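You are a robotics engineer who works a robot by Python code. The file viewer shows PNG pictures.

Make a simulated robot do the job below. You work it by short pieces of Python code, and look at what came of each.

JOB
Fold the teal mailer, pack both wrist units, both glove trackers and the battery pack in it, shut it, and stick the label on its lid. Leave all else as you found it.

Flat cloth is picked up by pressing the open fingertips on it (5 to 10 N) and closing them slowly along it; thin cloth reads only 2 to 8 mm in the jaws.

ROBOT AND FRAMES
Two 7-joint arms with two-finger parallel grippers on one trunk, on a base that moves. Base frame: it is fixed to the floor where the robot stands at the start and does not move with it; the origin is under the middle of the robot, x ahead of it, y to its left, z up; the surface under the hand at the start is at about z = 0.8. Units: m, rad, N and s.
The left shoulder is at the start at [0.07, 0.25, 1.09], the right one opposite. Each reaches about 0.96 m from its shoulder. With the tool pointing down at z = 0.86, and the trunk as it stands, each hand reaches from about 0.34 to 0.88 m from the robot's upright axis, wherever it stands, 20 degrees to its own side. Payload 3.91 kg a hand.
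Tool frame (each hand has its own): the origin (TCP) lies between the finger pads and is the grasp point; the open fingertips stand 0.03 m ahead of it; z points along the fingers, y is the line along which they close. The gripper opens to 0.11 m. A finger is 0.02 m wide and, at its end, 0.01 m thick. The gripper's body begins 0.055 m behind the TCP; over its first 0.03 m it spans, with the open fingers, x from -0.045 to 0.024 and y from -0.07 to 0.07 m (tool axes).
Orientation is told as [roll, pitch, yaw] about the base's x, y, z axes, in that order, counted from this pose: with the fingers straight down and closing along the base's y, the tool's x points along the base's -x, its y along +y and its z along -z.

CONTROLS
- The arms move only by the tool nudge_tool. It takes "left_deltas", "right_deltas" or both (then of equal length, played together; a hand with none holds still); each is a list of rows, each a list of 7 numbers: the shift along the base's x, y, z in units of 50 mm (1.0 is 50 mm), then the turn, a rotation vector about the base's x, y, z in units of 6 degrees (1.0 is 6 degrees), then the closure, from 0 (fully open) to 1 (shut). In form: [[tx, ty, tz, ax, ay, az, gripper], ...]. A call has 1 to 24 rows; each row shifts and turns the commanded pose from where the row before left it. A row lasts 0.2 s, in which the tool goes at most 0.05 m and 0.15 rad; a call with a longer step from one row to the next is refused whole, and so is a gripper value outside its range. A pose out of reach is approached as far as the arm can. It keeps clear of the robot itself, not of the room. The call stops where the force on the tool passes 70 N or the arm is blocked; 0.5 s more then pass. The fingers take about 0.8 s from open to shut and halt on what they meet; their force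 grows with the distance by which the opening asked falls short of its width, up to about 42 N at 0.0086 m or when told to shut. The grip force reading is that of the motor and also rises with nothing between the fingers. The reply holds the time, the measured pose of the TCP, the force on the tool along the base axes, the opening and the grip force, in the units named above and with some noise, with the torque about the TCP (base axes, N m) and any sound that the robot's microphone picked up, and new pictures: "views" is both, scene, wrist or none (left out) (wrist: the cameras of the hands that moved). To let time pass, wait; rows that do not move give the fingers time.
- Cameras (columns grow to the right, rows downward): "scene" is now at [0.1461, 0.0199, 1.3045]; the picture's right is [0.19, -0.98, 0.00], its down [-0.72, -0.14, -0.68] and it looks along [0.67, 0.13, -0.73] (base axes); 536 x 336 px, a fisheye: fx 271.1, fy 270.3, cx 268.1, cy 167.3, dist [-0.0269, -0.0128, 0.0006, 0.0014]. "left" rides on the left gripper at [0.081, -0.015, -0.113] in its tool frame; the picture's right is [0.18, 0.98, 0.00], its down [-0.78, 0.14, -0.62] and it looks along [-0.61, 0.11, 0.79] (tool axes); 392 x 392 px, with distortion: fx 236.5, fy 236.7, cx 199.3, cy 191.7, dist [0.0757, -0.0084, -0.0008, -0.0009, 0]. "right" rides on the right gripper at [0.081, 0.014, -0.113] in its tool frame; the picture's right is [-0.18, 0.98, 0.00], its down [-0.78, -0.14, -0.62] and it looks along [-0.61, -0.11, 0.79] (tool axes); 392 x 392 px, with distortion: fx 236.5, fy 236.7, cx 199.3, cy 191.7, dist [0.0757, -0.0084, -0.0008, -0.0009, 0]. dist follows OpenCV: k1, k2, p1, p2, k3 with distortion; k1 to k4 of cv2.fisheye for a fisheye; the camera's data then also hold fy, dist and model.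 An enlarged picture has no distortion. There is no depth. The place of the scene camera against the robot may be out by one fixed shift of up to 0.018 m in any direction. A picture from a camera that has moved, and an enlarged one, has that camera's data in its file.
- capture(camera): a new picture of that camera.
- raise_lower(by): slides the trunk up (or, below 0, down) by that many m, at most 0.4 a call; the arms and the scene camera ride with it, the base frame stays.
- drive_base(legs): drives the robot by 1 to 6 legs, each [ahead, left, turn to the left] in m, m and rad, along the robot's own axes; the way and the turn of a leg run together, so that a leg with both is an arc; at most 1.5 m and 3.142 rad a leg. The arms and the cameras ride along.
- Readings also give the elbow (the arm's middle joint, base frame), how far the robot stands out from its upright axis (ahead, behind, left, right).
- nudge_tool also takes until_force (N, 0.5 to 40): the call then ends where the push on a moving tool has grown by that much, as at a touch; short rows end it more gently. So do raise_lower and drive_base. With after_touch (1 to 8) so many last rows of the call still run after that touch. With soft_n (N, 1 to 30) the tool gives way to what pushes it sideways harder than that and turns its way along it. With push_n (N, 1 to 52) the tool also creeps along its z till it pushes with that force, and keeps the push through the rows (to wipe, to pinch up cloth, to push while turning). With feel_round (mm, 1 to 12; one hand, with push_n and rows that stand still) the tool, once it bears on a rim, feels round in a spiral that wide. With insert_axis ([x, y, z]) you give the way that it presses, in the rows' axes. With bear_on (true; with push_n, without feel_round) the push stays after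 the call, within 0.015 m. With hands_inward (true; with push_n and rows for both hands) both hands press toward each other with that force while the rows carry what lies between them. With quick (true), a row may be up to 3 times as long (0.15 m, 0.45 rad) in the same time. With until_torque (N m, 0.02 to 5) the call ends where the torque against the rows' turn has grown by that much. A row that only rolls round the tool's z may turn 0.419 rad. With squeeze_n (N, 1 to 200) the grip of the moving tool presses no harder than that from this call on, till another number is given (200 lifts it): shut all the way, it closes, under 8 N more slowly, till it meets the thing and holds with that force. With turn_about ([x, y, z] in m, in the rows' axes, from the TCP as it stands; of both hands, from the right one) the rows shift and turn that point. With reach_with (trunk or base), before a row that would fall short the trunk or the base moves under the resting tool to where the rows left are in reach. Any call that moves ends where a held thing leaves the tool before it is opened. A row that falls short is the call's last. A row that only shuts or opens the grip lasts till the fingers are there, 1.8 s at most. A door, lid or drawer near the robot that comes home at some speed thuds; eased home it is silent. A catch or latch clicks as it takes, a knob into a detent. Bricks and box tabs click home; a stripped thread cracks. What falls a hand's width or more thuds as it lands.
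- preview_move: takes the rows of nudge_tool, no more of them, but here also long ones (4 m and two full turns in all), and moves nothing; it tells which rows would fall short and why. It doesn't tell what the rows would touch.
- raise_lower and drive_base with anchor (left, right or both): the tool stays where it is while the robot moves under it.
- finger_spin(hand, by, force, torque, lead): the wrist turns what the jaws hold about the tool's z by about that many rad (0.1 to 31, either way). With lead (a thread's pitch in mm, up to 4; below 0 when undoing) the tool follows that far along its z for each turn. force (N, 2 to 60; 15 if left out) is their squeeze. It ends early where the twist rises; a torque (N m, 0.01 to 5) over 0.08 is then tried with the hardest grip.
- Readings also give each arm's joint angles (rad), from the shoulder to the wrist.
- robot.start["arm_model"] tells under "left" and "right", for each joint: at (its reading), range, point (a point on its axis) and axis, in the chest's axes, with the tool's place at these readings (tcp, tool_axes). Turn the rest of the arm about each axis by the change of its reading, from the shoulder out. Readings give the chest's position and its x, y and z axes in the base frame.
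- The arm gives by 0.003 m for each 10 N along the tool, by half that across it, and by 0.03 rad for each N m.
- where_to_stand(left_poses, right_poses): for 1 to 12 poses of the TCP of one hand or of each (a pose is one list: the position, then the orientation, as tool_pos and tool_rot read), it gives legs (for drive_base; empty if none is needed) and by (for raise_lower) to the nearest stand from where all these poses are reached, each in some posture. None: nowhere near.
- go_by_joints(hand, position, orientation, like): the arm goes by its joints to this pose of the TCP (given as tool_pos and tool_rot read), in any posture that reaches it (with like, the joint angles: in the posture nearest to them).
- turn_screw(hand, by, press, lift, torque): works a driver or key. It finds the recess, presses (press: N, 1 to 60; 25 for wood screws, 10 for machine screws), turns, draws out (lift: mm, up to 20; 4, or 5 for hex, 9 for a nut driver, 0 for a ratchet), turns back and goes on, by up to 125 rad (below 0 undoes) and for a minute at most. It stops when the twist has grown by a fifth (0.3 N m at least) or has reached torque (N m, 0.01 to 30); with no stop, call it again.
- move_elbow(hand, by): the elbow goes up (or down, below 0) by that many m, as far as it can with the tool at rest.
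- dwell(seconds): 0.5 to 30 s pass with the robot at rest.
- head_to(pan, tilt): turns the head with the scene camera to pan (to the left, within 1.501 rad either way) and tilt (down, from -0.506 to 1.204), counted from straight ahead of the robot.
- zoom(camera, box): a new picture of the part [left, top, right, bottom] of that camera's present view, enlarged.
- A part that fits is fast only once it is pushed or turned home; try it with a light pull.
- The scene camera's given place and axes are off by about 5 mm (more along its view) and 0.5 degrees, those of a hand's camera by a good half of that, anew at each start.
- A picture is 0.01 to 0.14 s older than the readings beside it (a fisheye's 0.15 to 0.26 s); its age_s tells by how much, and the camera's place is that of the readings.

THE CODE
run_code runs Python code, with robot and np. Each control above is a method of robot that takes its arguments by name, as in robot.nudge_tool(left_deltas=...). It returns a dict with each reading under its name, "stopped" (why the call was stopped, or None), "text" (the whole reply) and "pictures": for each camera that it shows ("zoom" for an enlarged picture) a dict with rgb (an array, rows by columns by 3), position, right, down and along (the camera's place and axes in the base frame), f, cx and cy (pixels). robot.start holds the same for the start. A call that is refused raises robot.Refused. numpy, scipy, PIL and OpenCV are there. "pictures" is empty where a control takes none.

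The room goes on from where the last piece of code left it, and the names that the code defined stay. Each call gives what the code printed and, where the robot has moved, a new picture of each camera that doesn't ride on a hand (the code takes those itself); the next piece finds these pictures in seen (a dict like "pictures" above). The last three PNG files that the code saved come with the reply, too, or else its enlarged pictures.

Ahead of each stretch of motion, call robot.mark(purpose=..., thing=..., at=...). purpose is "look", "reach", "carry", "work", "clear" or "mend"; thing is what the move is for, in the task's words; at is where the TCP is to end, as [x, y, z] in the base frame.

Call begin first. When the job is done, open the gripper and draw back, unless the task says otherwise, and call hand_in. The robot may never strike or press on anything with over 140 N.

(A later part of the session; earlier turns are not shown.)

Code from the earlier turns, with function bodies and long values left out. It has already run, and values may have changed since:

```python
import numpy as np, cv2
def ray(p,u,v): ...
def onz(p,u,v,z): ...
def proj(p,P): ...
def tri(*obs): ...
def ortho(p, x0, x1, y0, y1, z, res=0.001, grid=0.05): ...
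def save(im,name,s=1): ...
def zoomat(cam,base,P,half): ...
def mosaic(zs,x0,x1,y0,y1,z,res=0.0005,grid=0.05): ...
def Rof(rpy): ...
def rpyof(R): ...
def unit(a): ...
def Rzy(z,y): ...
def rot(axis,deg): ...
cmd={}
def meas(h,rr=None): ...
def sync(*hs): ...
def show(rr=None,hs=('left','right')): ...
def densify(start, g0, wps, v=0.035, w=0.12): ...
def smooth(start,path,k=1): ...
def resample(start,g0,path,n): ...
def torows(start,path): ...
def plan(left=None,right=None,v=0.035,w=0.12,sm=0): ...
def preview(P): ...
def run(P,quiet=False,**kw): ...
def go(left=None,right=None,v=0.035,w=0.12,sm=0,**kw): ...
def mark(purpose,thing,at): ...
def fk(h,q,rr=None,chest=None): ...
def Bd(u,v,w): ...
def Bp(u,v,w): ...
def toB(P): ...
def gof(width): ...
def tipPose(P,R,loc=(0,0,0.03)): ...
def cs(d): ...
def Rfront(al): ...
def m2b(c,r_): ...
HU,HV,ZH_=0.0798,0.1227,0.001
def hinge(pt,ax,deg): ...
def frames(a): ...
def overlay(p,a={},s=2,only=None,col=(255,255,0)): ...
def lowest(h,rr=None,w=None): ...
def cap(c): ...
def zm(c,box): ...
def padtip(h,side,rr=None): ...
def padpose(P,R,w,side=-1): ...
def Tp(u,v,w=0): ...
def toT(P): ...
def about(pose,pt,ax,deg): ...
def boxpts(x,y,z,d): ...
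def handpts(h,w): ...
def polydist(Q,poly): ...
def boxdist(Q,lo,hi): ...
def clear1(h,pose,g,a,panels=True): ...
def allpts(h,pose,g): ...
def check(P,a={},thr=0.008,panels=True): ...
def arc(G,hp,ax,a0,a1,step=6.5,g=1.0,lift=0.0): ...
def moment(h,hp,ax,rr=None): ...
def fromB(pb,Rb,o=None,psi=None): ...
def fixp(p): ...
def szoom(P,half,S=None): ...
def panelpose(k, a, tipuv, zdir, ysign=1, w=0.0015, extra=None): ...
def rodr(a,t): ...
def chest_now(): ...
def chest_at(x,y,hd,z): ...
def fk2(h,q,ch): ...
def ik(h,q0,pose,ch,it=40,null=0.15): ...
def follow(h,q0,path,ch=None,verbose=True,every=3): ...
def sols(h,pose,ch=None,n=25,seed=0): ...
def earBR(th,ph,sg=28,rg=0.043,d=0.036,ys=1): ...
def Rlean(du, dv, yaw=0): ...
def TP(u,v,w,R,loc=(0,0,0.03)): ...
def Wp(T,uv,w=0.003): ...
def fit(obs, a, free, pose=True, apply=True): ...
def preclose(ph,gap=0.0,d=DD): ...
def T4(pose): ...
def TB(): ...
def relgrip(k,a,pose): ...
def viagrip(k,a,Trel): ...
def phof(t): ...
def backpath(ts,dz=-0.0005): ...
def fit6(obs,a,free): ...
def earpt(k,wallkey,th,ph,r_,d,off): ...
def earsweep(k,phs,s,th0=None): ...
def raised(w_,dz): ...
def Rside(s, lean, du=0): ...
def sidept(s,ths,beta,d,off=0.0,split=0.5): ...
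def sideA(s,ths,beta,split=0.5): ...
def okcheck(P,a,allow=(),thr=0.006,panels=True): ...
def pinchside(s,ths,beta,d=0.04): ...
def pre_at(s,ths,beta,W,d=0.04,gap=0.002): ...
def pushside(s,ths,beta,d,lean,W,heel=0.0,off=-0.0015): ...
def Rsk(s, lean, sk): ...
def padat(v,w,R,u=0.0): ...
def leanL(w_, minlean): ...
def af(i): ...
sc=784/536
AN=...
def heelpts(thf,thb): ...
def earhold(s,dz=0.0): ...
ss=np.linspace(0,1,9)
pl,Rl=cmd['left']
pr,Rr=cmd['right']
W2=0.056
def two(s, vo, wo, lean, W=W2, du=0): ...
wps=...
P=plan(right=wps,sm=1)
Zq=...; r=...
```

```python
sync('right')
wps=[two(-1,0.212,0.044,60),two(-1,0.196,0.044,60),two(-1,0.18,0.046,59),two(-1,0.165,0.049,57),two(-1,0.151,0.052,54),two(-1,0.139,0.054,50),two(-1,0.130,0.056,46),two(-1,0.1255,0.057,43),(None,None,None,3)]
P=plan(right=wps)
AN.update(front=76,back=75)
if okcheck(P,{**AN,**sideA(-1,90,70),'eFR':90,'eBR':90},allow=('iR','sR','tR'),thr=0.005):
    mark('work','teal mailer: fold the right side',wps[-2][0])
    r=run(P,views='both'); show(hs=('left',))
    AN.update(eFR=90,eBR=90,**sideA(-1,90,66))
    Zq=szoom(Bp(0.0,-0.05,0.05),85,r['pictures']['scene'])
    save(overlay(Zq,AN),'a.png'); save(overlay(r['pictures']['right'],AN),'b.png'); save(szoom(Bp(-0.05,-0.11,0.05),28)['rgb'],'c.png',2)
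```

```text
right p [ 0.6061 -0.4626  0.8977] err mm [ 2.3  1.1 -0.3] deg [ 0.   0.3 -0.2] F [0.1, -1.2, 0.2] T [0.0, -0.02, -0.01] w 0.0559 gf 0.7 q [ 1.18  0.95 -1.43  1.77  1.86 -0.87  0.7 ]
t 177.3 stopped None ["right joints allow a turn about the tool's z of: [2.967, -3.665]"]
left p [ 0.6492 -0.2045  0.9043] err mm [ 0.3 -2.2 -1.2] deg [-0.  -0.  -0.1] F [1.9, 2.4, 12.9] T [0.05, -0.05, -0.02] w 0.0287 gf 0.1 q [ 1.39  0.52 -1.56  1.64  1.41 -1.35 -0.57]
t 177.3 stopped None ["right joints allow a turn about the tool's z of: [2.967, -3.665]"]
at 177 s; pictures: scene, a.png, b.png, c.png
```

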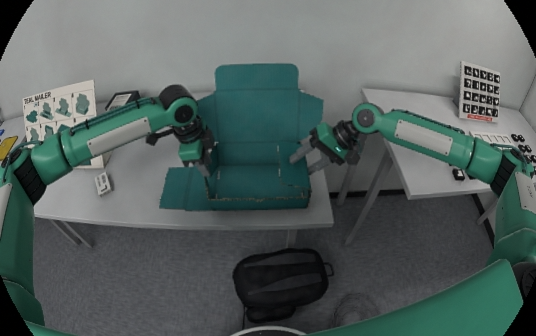

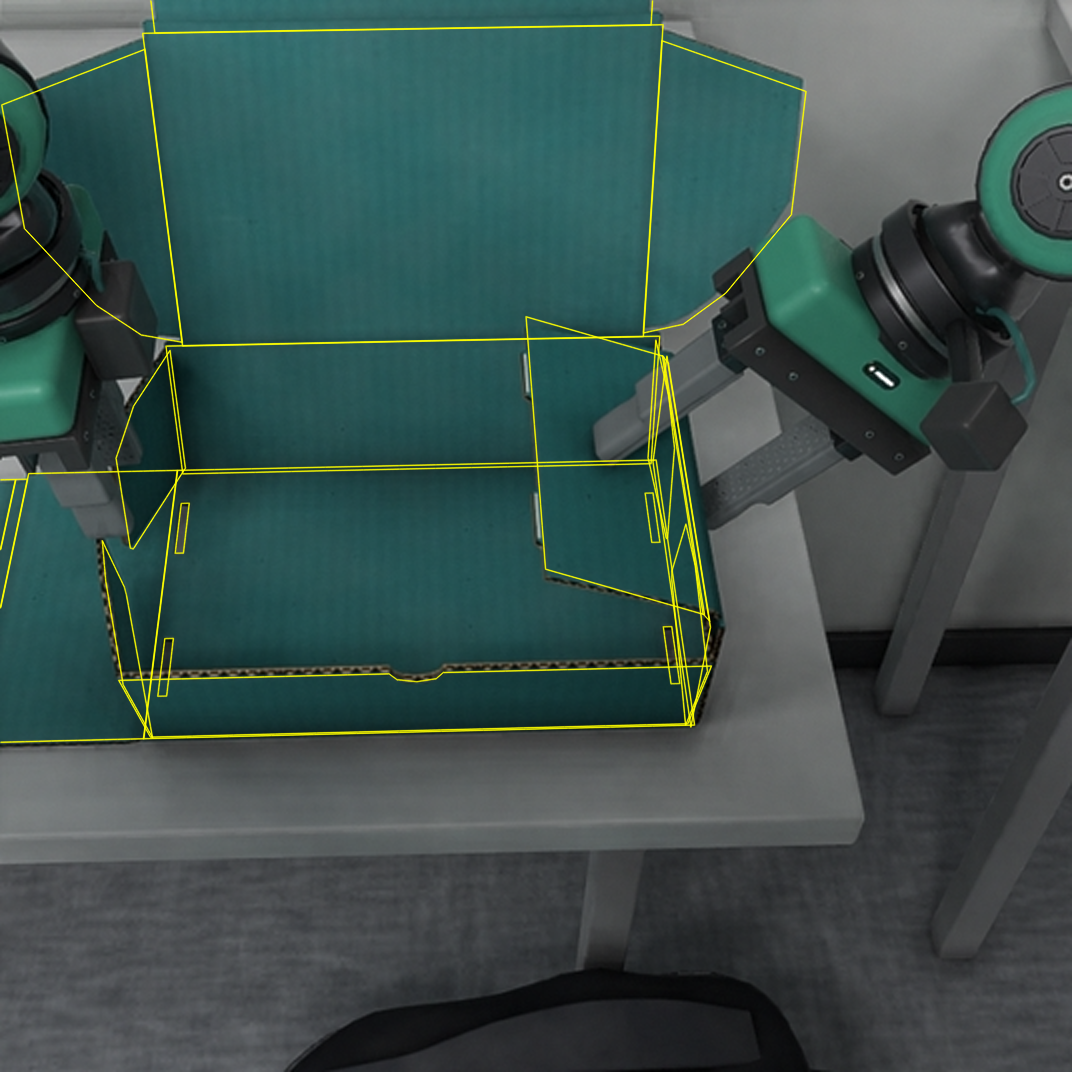

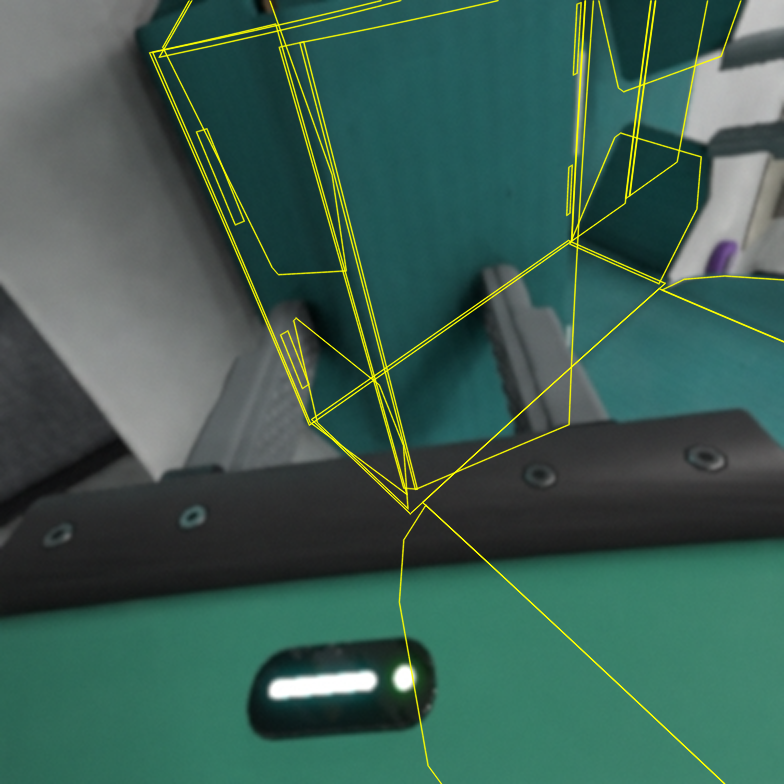

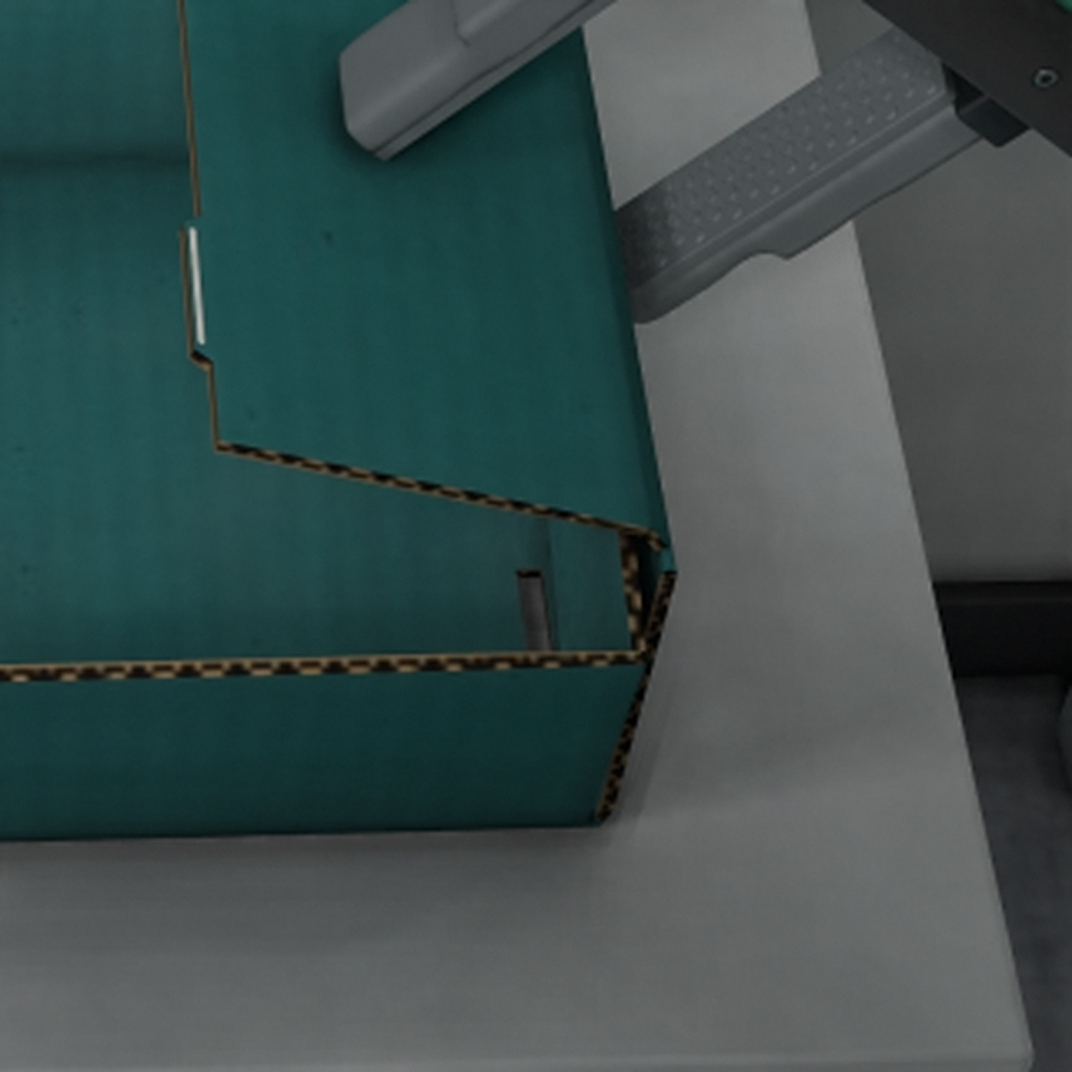

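```python
sync('left'); pl,Rl=cmd['left']
mark('work','teal mailer: hold both walls upright by the left ears',pl-[0,0,0.01])
r=go(left=[(pl-[0,0,0.003],None,gof(0.021),1),(pl-[0,0,0.007],None,gof(0.012),1),(pl-[0,0,0.010],None,gof(0.003),1),(None,None,None,4)],push_n=12,insert_axis=[0,0,-1],bear_on=True)
AN.update(front=88,back=87)
VO=0.1242
wps=[two(-1,VO,0.056,37),two(-1,VO,0.055,31),two(-1,VO,0.053,25),two(-1,VO,0.051,19),(None,None,None,2)]
P=plan(right=wps)
if r['left_ft_force'][2]>7 and okcheck(P,{**AN,**sideA(-1,90,90)},allow=('iR','sR','tR','eFR','eBR'),thr=0.004):
    mark('work','teal mailer: fold the right side',wps[-2][0])
    r=run(P,views='both'); show(hs=('left',))
    AN.update(**sideA(-1,90,100))
    Zq=szoom(Bp(0.0,-0.05,0.05),85,r['pictures']['scene'])
    save(overlay(Zq,AN),'a.png'); save(szoom(Bp(-0.05,-0.11,0.05),28)['rgb'],'c.png',2)
```

```text
left p [ 0.6472 -0.2039  0.8716] err mm [0. 0. 0.] deg [0. 0. 0.] F [-0.2, 0.7, -0.1] T [0.01, -0.02, -0.01] w 0.0022 gf 0.0 q [ 1.34  0.51 -1.58  1.62  1.37 -1.31 -0.58]
t 179.1 stopped None ["left joints allow a turn about the tool's z of: [2.443, -3.665]"]
at 179 s; pictures: scene
```

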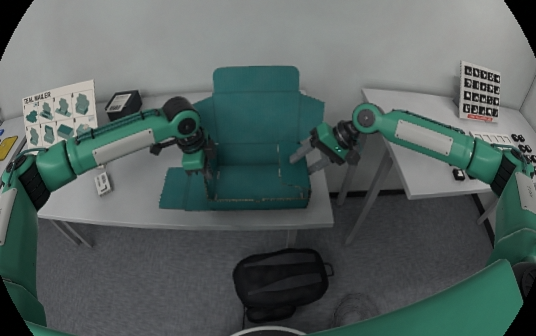

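```python
Zq=szoom(Bp(0.0,0.03,0.05),80); save(Zq['rgb'],'a.png',2)
pL=cap('left'); save(overlay(pL,{**AN,'front':77,'back':77}),'b.png')
```

```text
at 179 s; pictures: a.png, b.png
```

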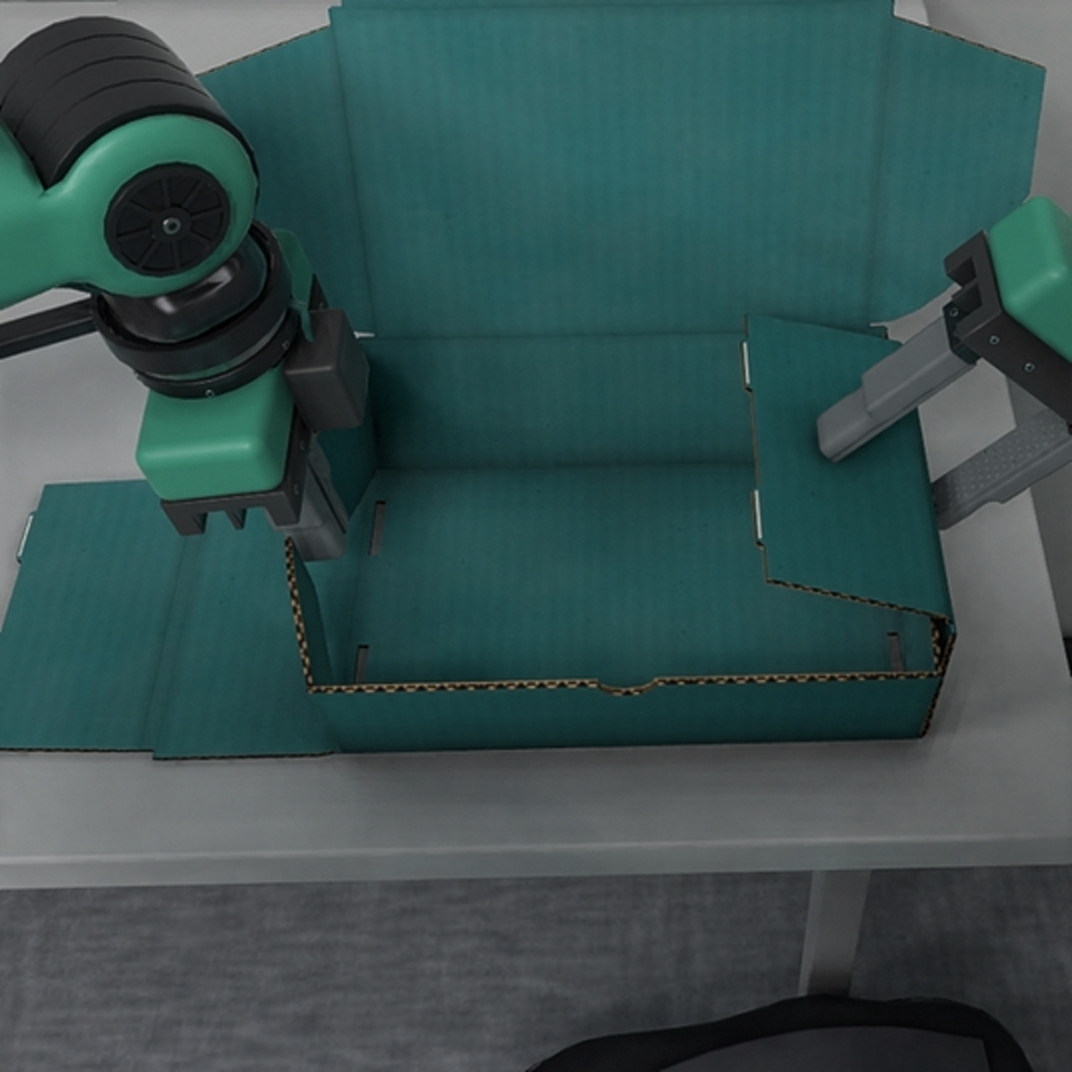

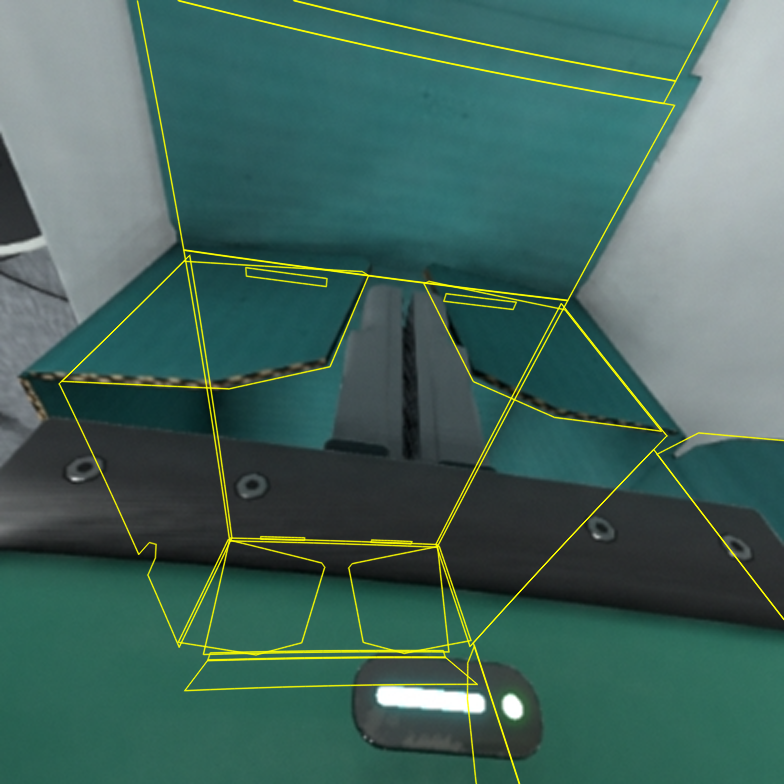

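```python
AN=fit([(Zq,'front',(-.153,.12,.0015),(311,688),2),(Zq,'front',(-.153,.011),(597,680),2),(Zq,'back',(.154,.112),(374,335),2),(Zq,'base',(.0575,.1167),(381,501),2),(Zq,'base',(-.0255,.1167),(363,646),2),(Zq,'base',(-.0255,-.1167),(894,633),2),(Zq,'sL',(-.0798,.1984),(153,757),2),(Zq,'eFL',(-.1355,.194,.0015),(288,540),2)],{**AN,'front':77,'back':77},['front','back','eFL'])
AN['eBL']=AN['eFL']
def heelpts(thf,thb,d=0.054,r_=0.0657):
    F=frames({**AN,'front':thf,'back':thb})
    return (F['eFL']@np.array([-(HU+r_),0.12+d,0.0015,1]))[:3],(F['eBL']@np.array([(HU+r_),0.12+d,0.0015,1]))[:3]
sync('left'); pl,Rl=cmd['left']
for s in (0,1): print(earhold(s)[1:])
r=go(left=[(pl+[0,0,0.025],None,None,1),(pl+[0,0,0.046],None,None,1)],quiet=True); sync('left')
ss=np.linspace(0,1,5)
wps=[earhold(0,0.011)[0]+(2,),earhold(0,0.004)[0]+(1,)]+[earhold(s,-0.0005)[0]+(1,) for s in ss]+[(None,None,None,2)]
P=plan(left=wps)
if okcheck(P,lambda i:{**AN,**earhold(ss[min(max(i-3,0),4)])[1]},allow=('eFL','eBL'),thr=0.002):
    mark('mend','teal mailer: hold both walls upright by the left ears',wps[-2][0])
    r=run(P,views='both'); show(hs=('right',))
    a={**AN,'front':90,'back':90}
    Zq=szoom(Bp(0.0,0.0,0.05),90,r['pictures']['scene'])
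    save(overlay(Zq,a),'a.png'); save(r['pictures']['left']['rgb'],'b.png',2)
```

```text
o [ 0.6262 -0.3386  0.8   ] psi -9.92 {'front': 77.5, 'back': 75.8, 'eFL': 76.2} res [-0.7  0.6 -0.3 -0.9  1.4  0.3 -0.4  0.4  0.1 -0.3 -0.9 -0.4  0.6 -0.2
  0.2  0.9]
({'front': np.float64(77.45413084259556), 'back': np.float64(75.75063513121734)}, array([0.00113071, 0.13287064, 0.07755521]), np.float64(0.0700212328277894))
({'front': np.float64(91.0), 'back': np.float64(91.0)}, array([0.        , 0.13287064, 0.06627472]), np.float64(0.03443523433591579))
left p [ 0.6474 -0.2021  0.9005] err mm [-0.4  1.1  5.1] deg [-0.1 -0.3 -0. ] F [4.1, 1.3, 14.3] T [0.06, -0.02, 0.01] w 0.0336 gf 0.1 q [ 1.36  0.52 -1.54  1.64  1.4  -1.35 -0.58]
t 182.7 stopped None ["left joints allow a turn about the tool's z of: [2.443, -3.665]"]
right p [ 0.6061 -0.4627  0.8975] err mm [ 2.3  1.  -0.5] deg [-0.   0.5 -0.2] F [-0.5, -0.8, 0.3] T [0.0, 0.0, 0.01] w 0.0561 gf 0.3 q [ 1.18  0.95 -1.43  1.77  1.87 -0.87  0.7 ]
t 182.7 stopped None ["left joints allow a turn about the tool's z of: [2.443, -3.665]"]
at 183 s; pictures: scene, a.png, b.png
```

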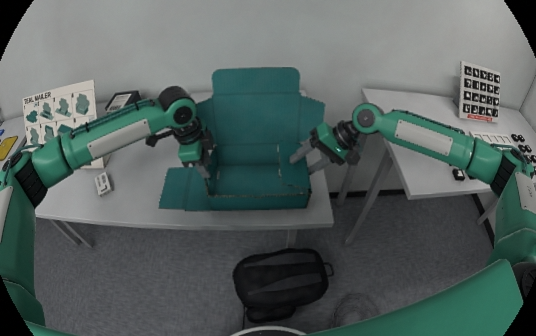

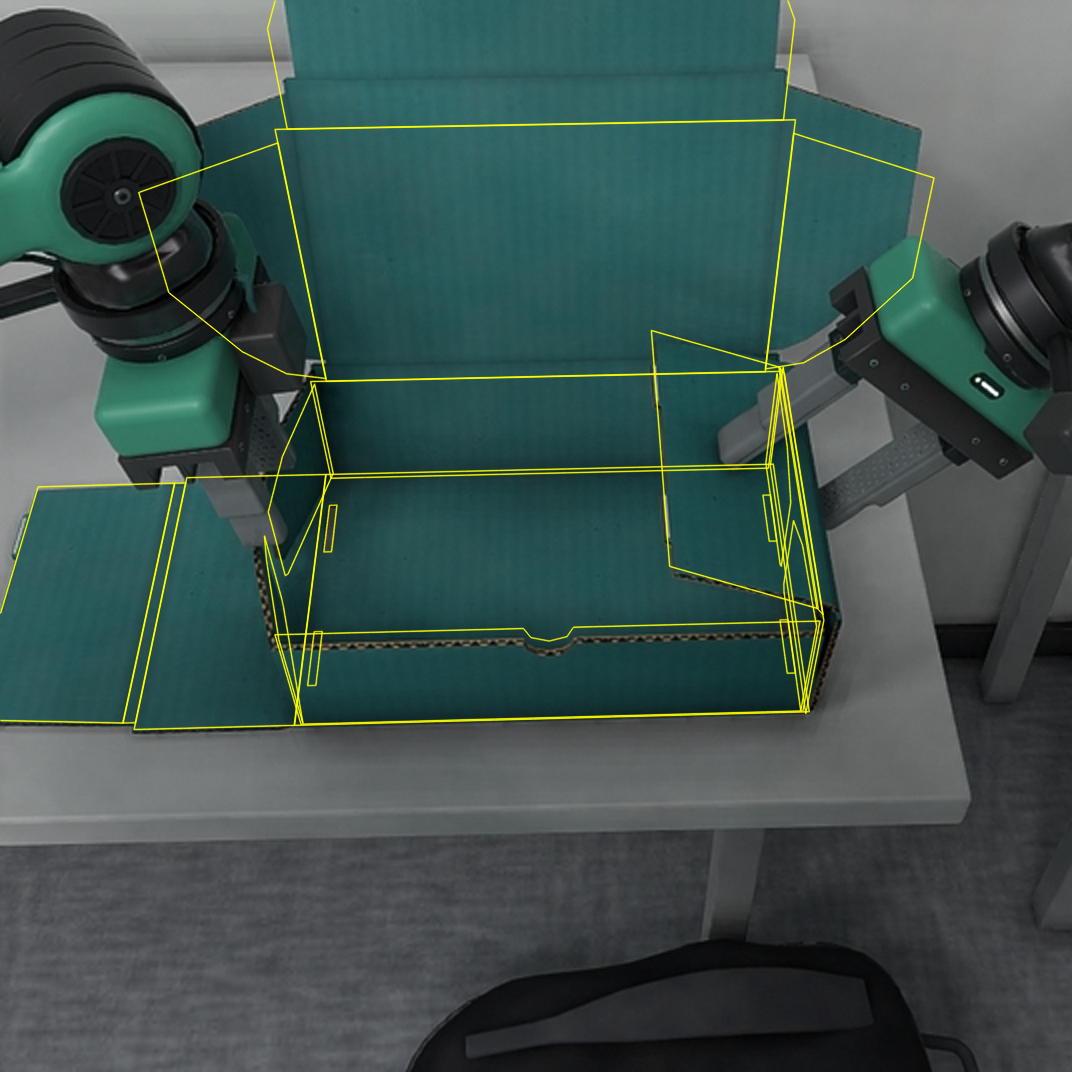

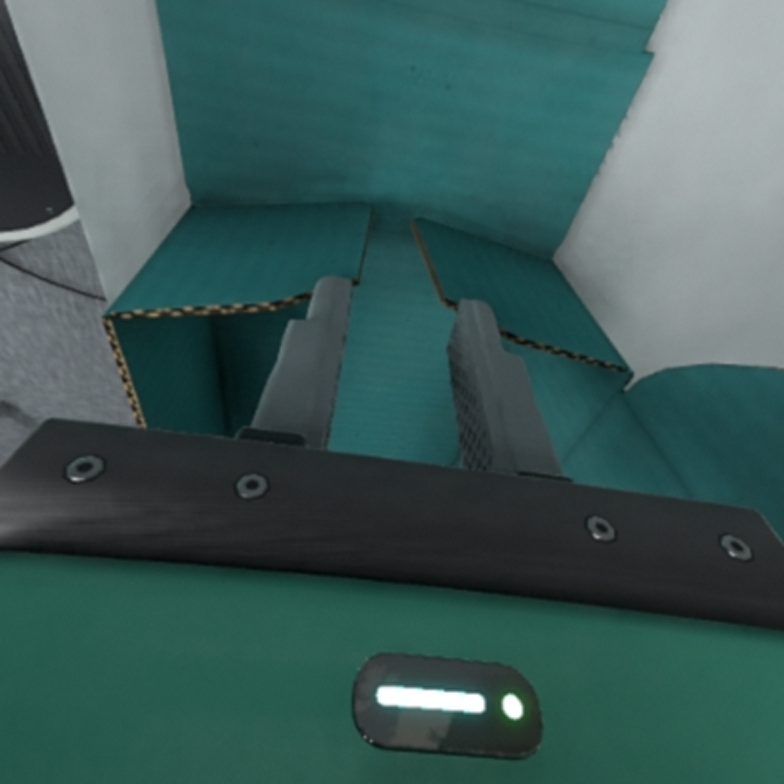

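```python
r=go(left=[(cmd['left'][0]-[0,0,0.0015],None,gof(0.024),1),(None,None,None,3)],views='both'); show(hs=('right',))
Zq=szoom(Bp(0.0,0.0,0.05),90,r['pictures']['scene'])
save(overlay(Zq,{**AN,'front':87,'back':86}),'a.png'); save(r['pictures']['left']['rgb'],'b.png',2); save(szoom(Bp(-0.05,-0.11,0.05),22)['rgb'],'c.png',2)
```

```text
left p [ 0.648  -0.2026  0.8985] err mm [0.2 0.6 4.6] deg [0. 0. 0.] F [0.8, 1.6, 9.5] T [0.06, -0.05, -0.01] w 0.0229 gf 0.1 q [ 1.36  0.52 -1.54  1.64  1.4  -1.35 -0.58]
t 183.6 stopped None ["left joints allow a turn about the tool's z of: [2.443, -3.665]"]
right p [ 0.6061 -0.4627  0.8975] err mm [ 2.3  1.  -0.5] deg [-0.   0.5 -0.2] F [0.4, -0.6, 0.7] T [-0.03, 0.0, -0.01] w 0.0561 gf 0.4 q [ 1.18  0.95 -1.43  1.77  1.87 -0.87  0.7 ]
t 183.6 stopped None ["left joints allow a turn about the tool's z of: [2.443, -3.665]"]
at 184 s; pictures: scene, a.png, b.png, c.png
```

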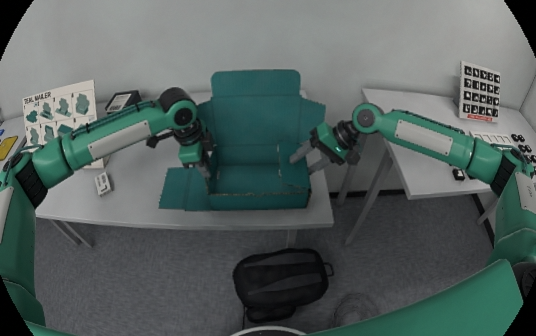

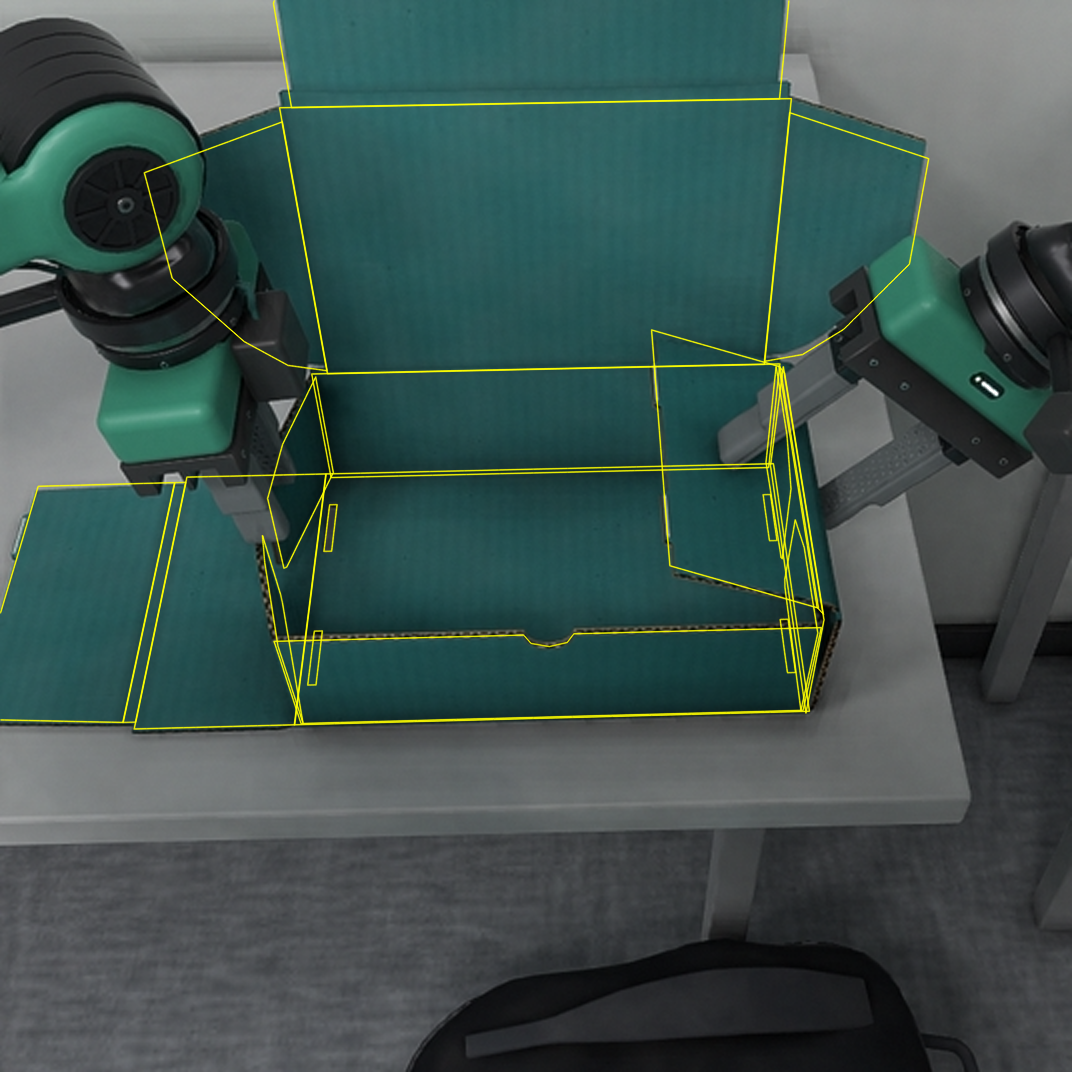

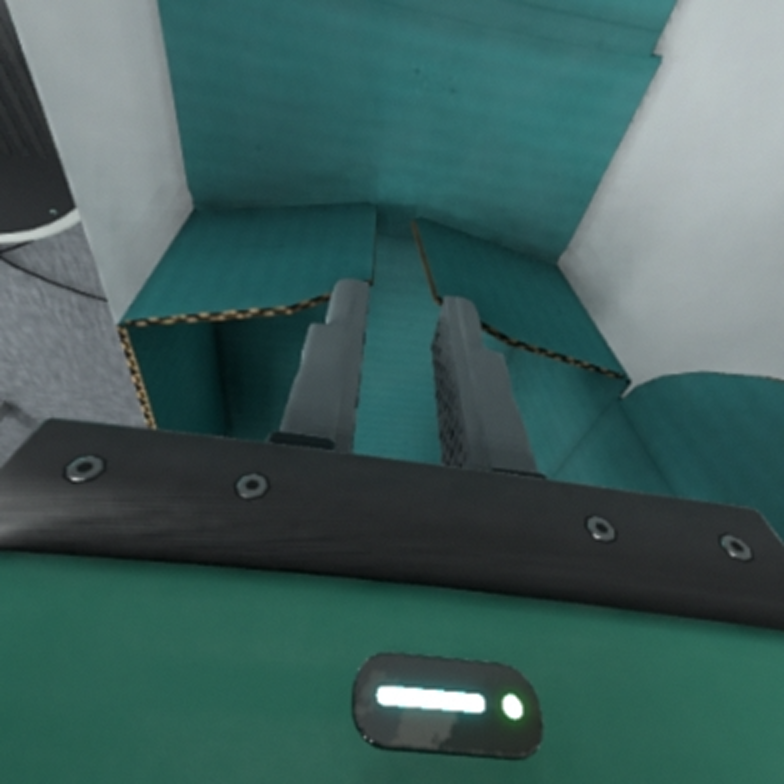

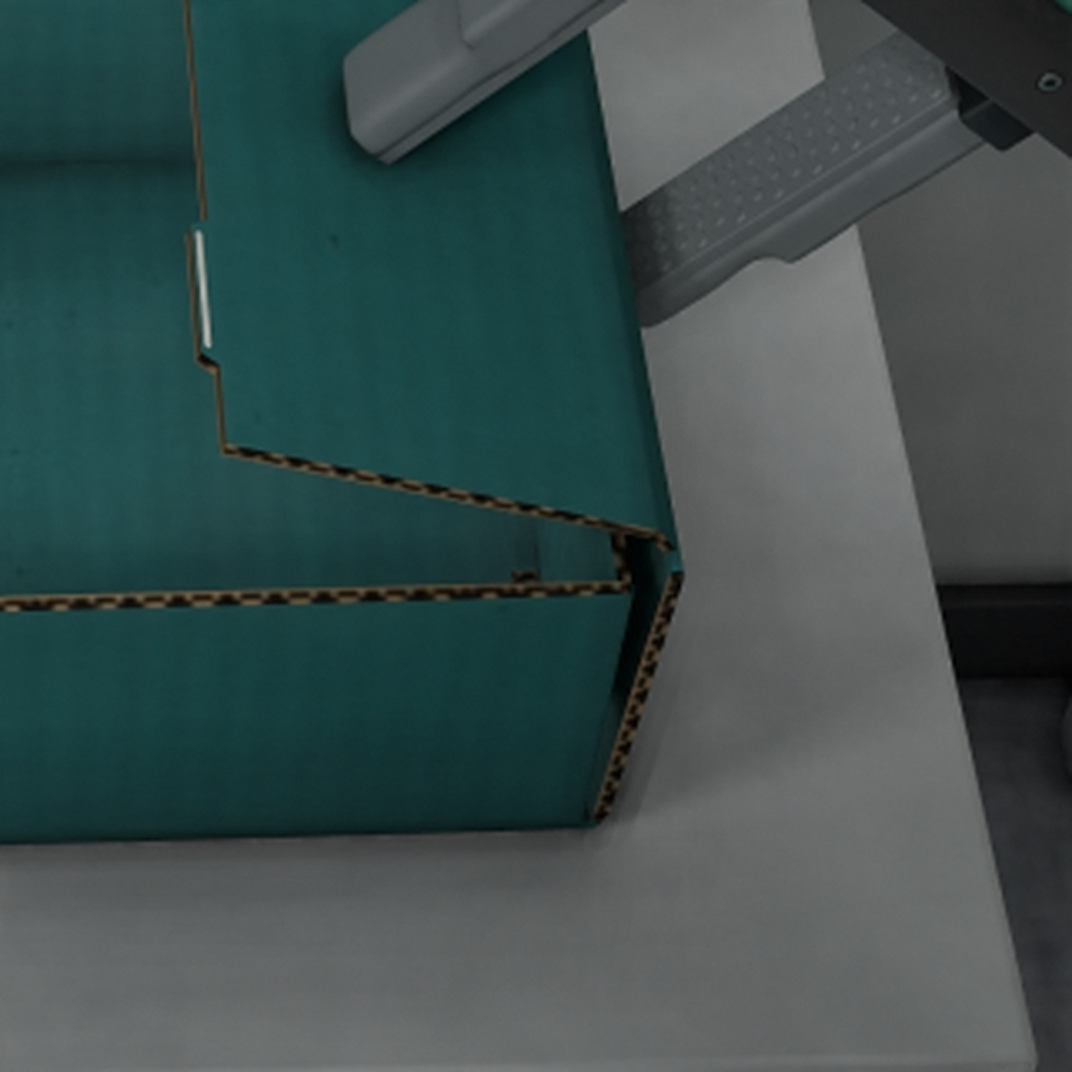

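```python
AN.update(front=88,back=85); sync('right')
VO=0.1238
wps=[two(-1,VO,0.057,41),two(-1,VO,0.056,35),two(-1,VO,0.055,29),two(-1,VO,0.054,23),(None,None,None,1)]
P=plan(right=wps)
if okcheck(P,{**AN,**sideA(-1,90,85)},allow=('iR','sR','tR','eFR','eBR'),thr=0.004):
    mark('work','teal mailer: fold the right side',wps[-2][0])
    r=run(P)
    if np.linalg.norm(r['right_ft_force'])<8:
        wps=[two(-1,VO,0.052,17),two(-1,VO,0.050,11),two(-1,VO,0.048,5),two(-1,VO,0.045,1),(None,None,None,2)]
        r=go(right=wps)
    show(hs=('left',))
    AN.update(**sideA(-1,90,122))
    Zq=szoom(Bp(0.0,-0.05,0.05),85)
    save(overlay(Zq,AN),'a.png'); save(szoom(Bp(-0.05,-0.11,0.05),28)['rgb'],'c.png',2); save(overlay(cap('right'),AN),'b.png')
```

```text
right p [ 0.6075 -0.4483  0.8911] err mm [ 0.2 -1.6 -1.5] deg [-0.1 -0.6  0.1] F [1.1, -0.2, 2.4] T [0.04, -0.01, -0.02] w 0.0561 gf 0.2 q [ 1.33  0.83 -1.56  1.79  1.57 -1.09  1.02]
t 185.6 stopped None ["right joints allow a turn about the tool's z of: [1.92, -4.014]"]
right p [ 0.6082 -0.4345  0.8749] err mm [-1.4 -1.  -0.6] deg [ 0.2 -0.1  0.3] F [-0.6, 0.3, 1.5] T [0.05, 0.03, 0.04] w 0.0561 gf 0.6 q [ 1.43  0.64 -1.7   1.72  1.42 -1.36  1.22]
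t 186.9 stopped None ["right joints allow a turn about the tool's z of: [1.745, -4.189]"]
left p [ 0.6488 -0.2018  0.8977] err mm [1.  1.4 3.8] deg [-0.  -0.  -0.1] F [1.0, 2.0, 9.6] T [0.07, -0.06, -0.01] w 0.0229 gf 0.0 q [ 1.36  0.52 -1.54  1.63  1.4  -1.35 -0.58]
t 186.9 stopped None ["right joints allow a turn about the tool's z of: [1.745, -4.189]"]
at 187 s; pictures: scene, a.png, c.png, b.png
```

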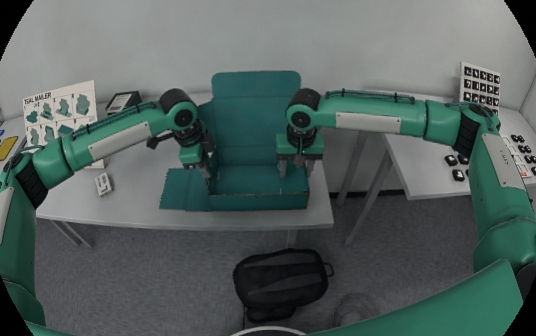

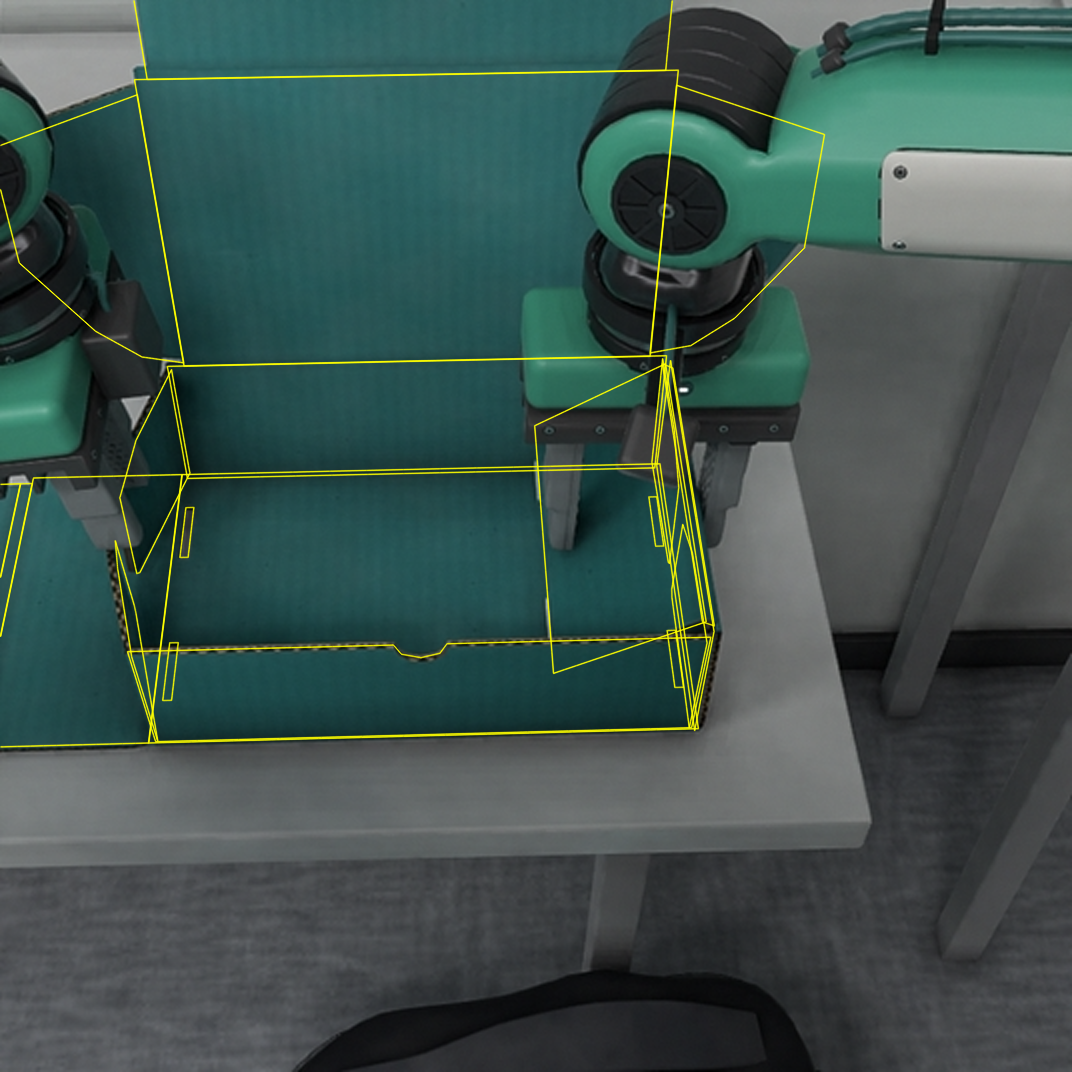

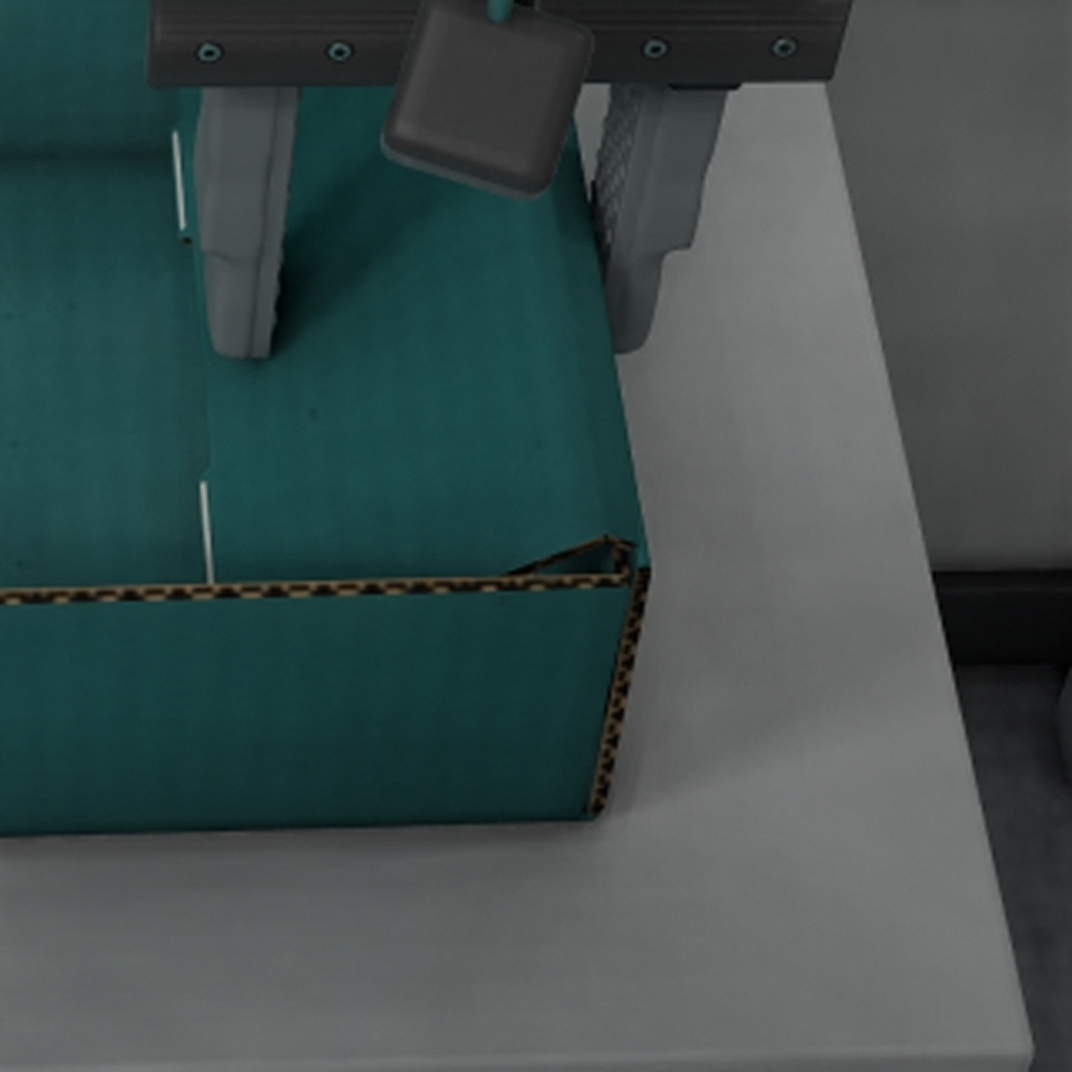

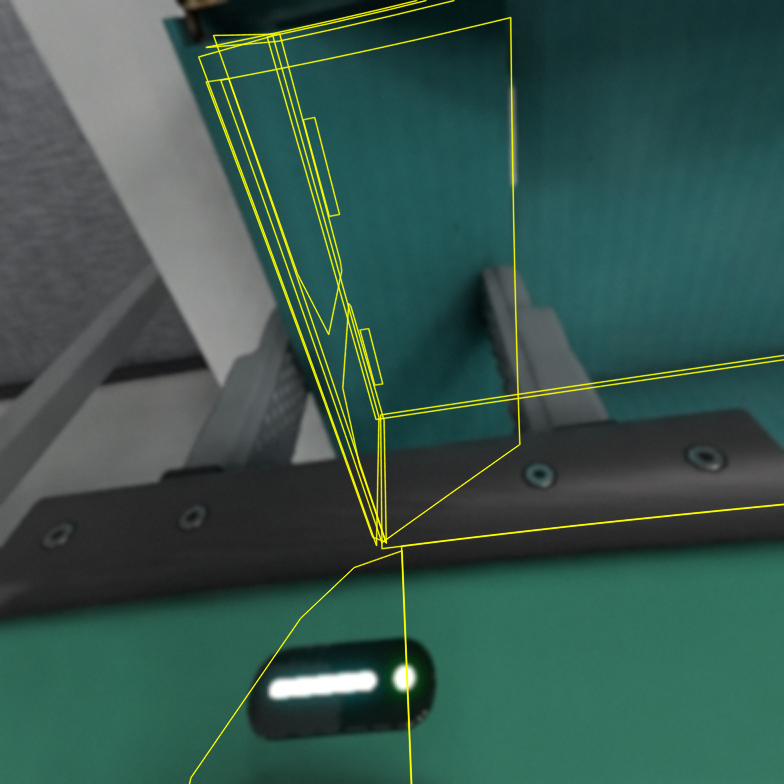

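```python
VO=0.1243
wps=[two(-1,VO,0.037,0,0.049)+(1,),two(-1,VO,0.029,0,0.039)+(1,),two(-1,VO,0.024,0,0.028)+(1,),two(-1,VO,0.021,0,0.019)+(1,),(two(-1,VO,0.020,0,0.009)[0],None,1.0,1),(None,None,None,3)]
P=plan(right=wps)
mark('work','teal mailer: press the right side home',wps[-2][0])
r=run(P,views='both'); print(r['text'][-300:]); show(hs=('left',))
AN.update(**sideA(-1,90,180))
Zq=szoom(Bp(0.0,-0.05,0.05),85)
save(overlay(Zq,AN),'a.png'); save(szoom(Bp(-0.02,-0.11,0.04),32)['rgb'],'c.png',2); save(r['pictures']['right']['rgb'],'b.png',2)
```

```text
right p [ 0.6044 -0.4539  0.8524] err mm [-1.2  2.7  2.4] deg [ 0.  -0.3  0.5] F [-0.2, 3.5, 7.8] T [0.0, 0.09, 0.0] w 0.0087 gf 31.2 q [ 1.4   0.67 -1.71  1.72  1.39 -1.34  1.19]
t 188.6 stopped None ["right joints allow a turn about the tool's z of: [1.745, -4.189]"]
89]
trunk travel left (down, up): [-0.623, 0.317]
robot x, y, heading: [0.0316, -0.2505, -0.051]
stands out: [0.667, 0.29, 0.502, 0.558]
chest position: [0.0355, -0.2493, 1.1903]
chest axes: [[0.9986, -0.0535, -0.0029], [0.0535, 0.9986, -0.0005], [0.0029, 0.0003, 1.0]]
head pan, tilt: [-0.15, 0.848]
left p [ 0.6479 -0.2022  0.8965] err mm [0.1 1.  2.6] deg [-0.2  0.3 -0.2] F [0.4, 0.9, 8.2] T [0.02, 0.01, -0.01] w 0.023 gf 0.2 q [ 1.36  0.52 -1.54  1.63  1.4  -1.35 -0.58]
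t 188.6 stopped None ["right joints allow a turn about the tool's z of: [1.745, -4.189]"]
at 189 s; pictures: scene, a.png, c.png, b.png
```

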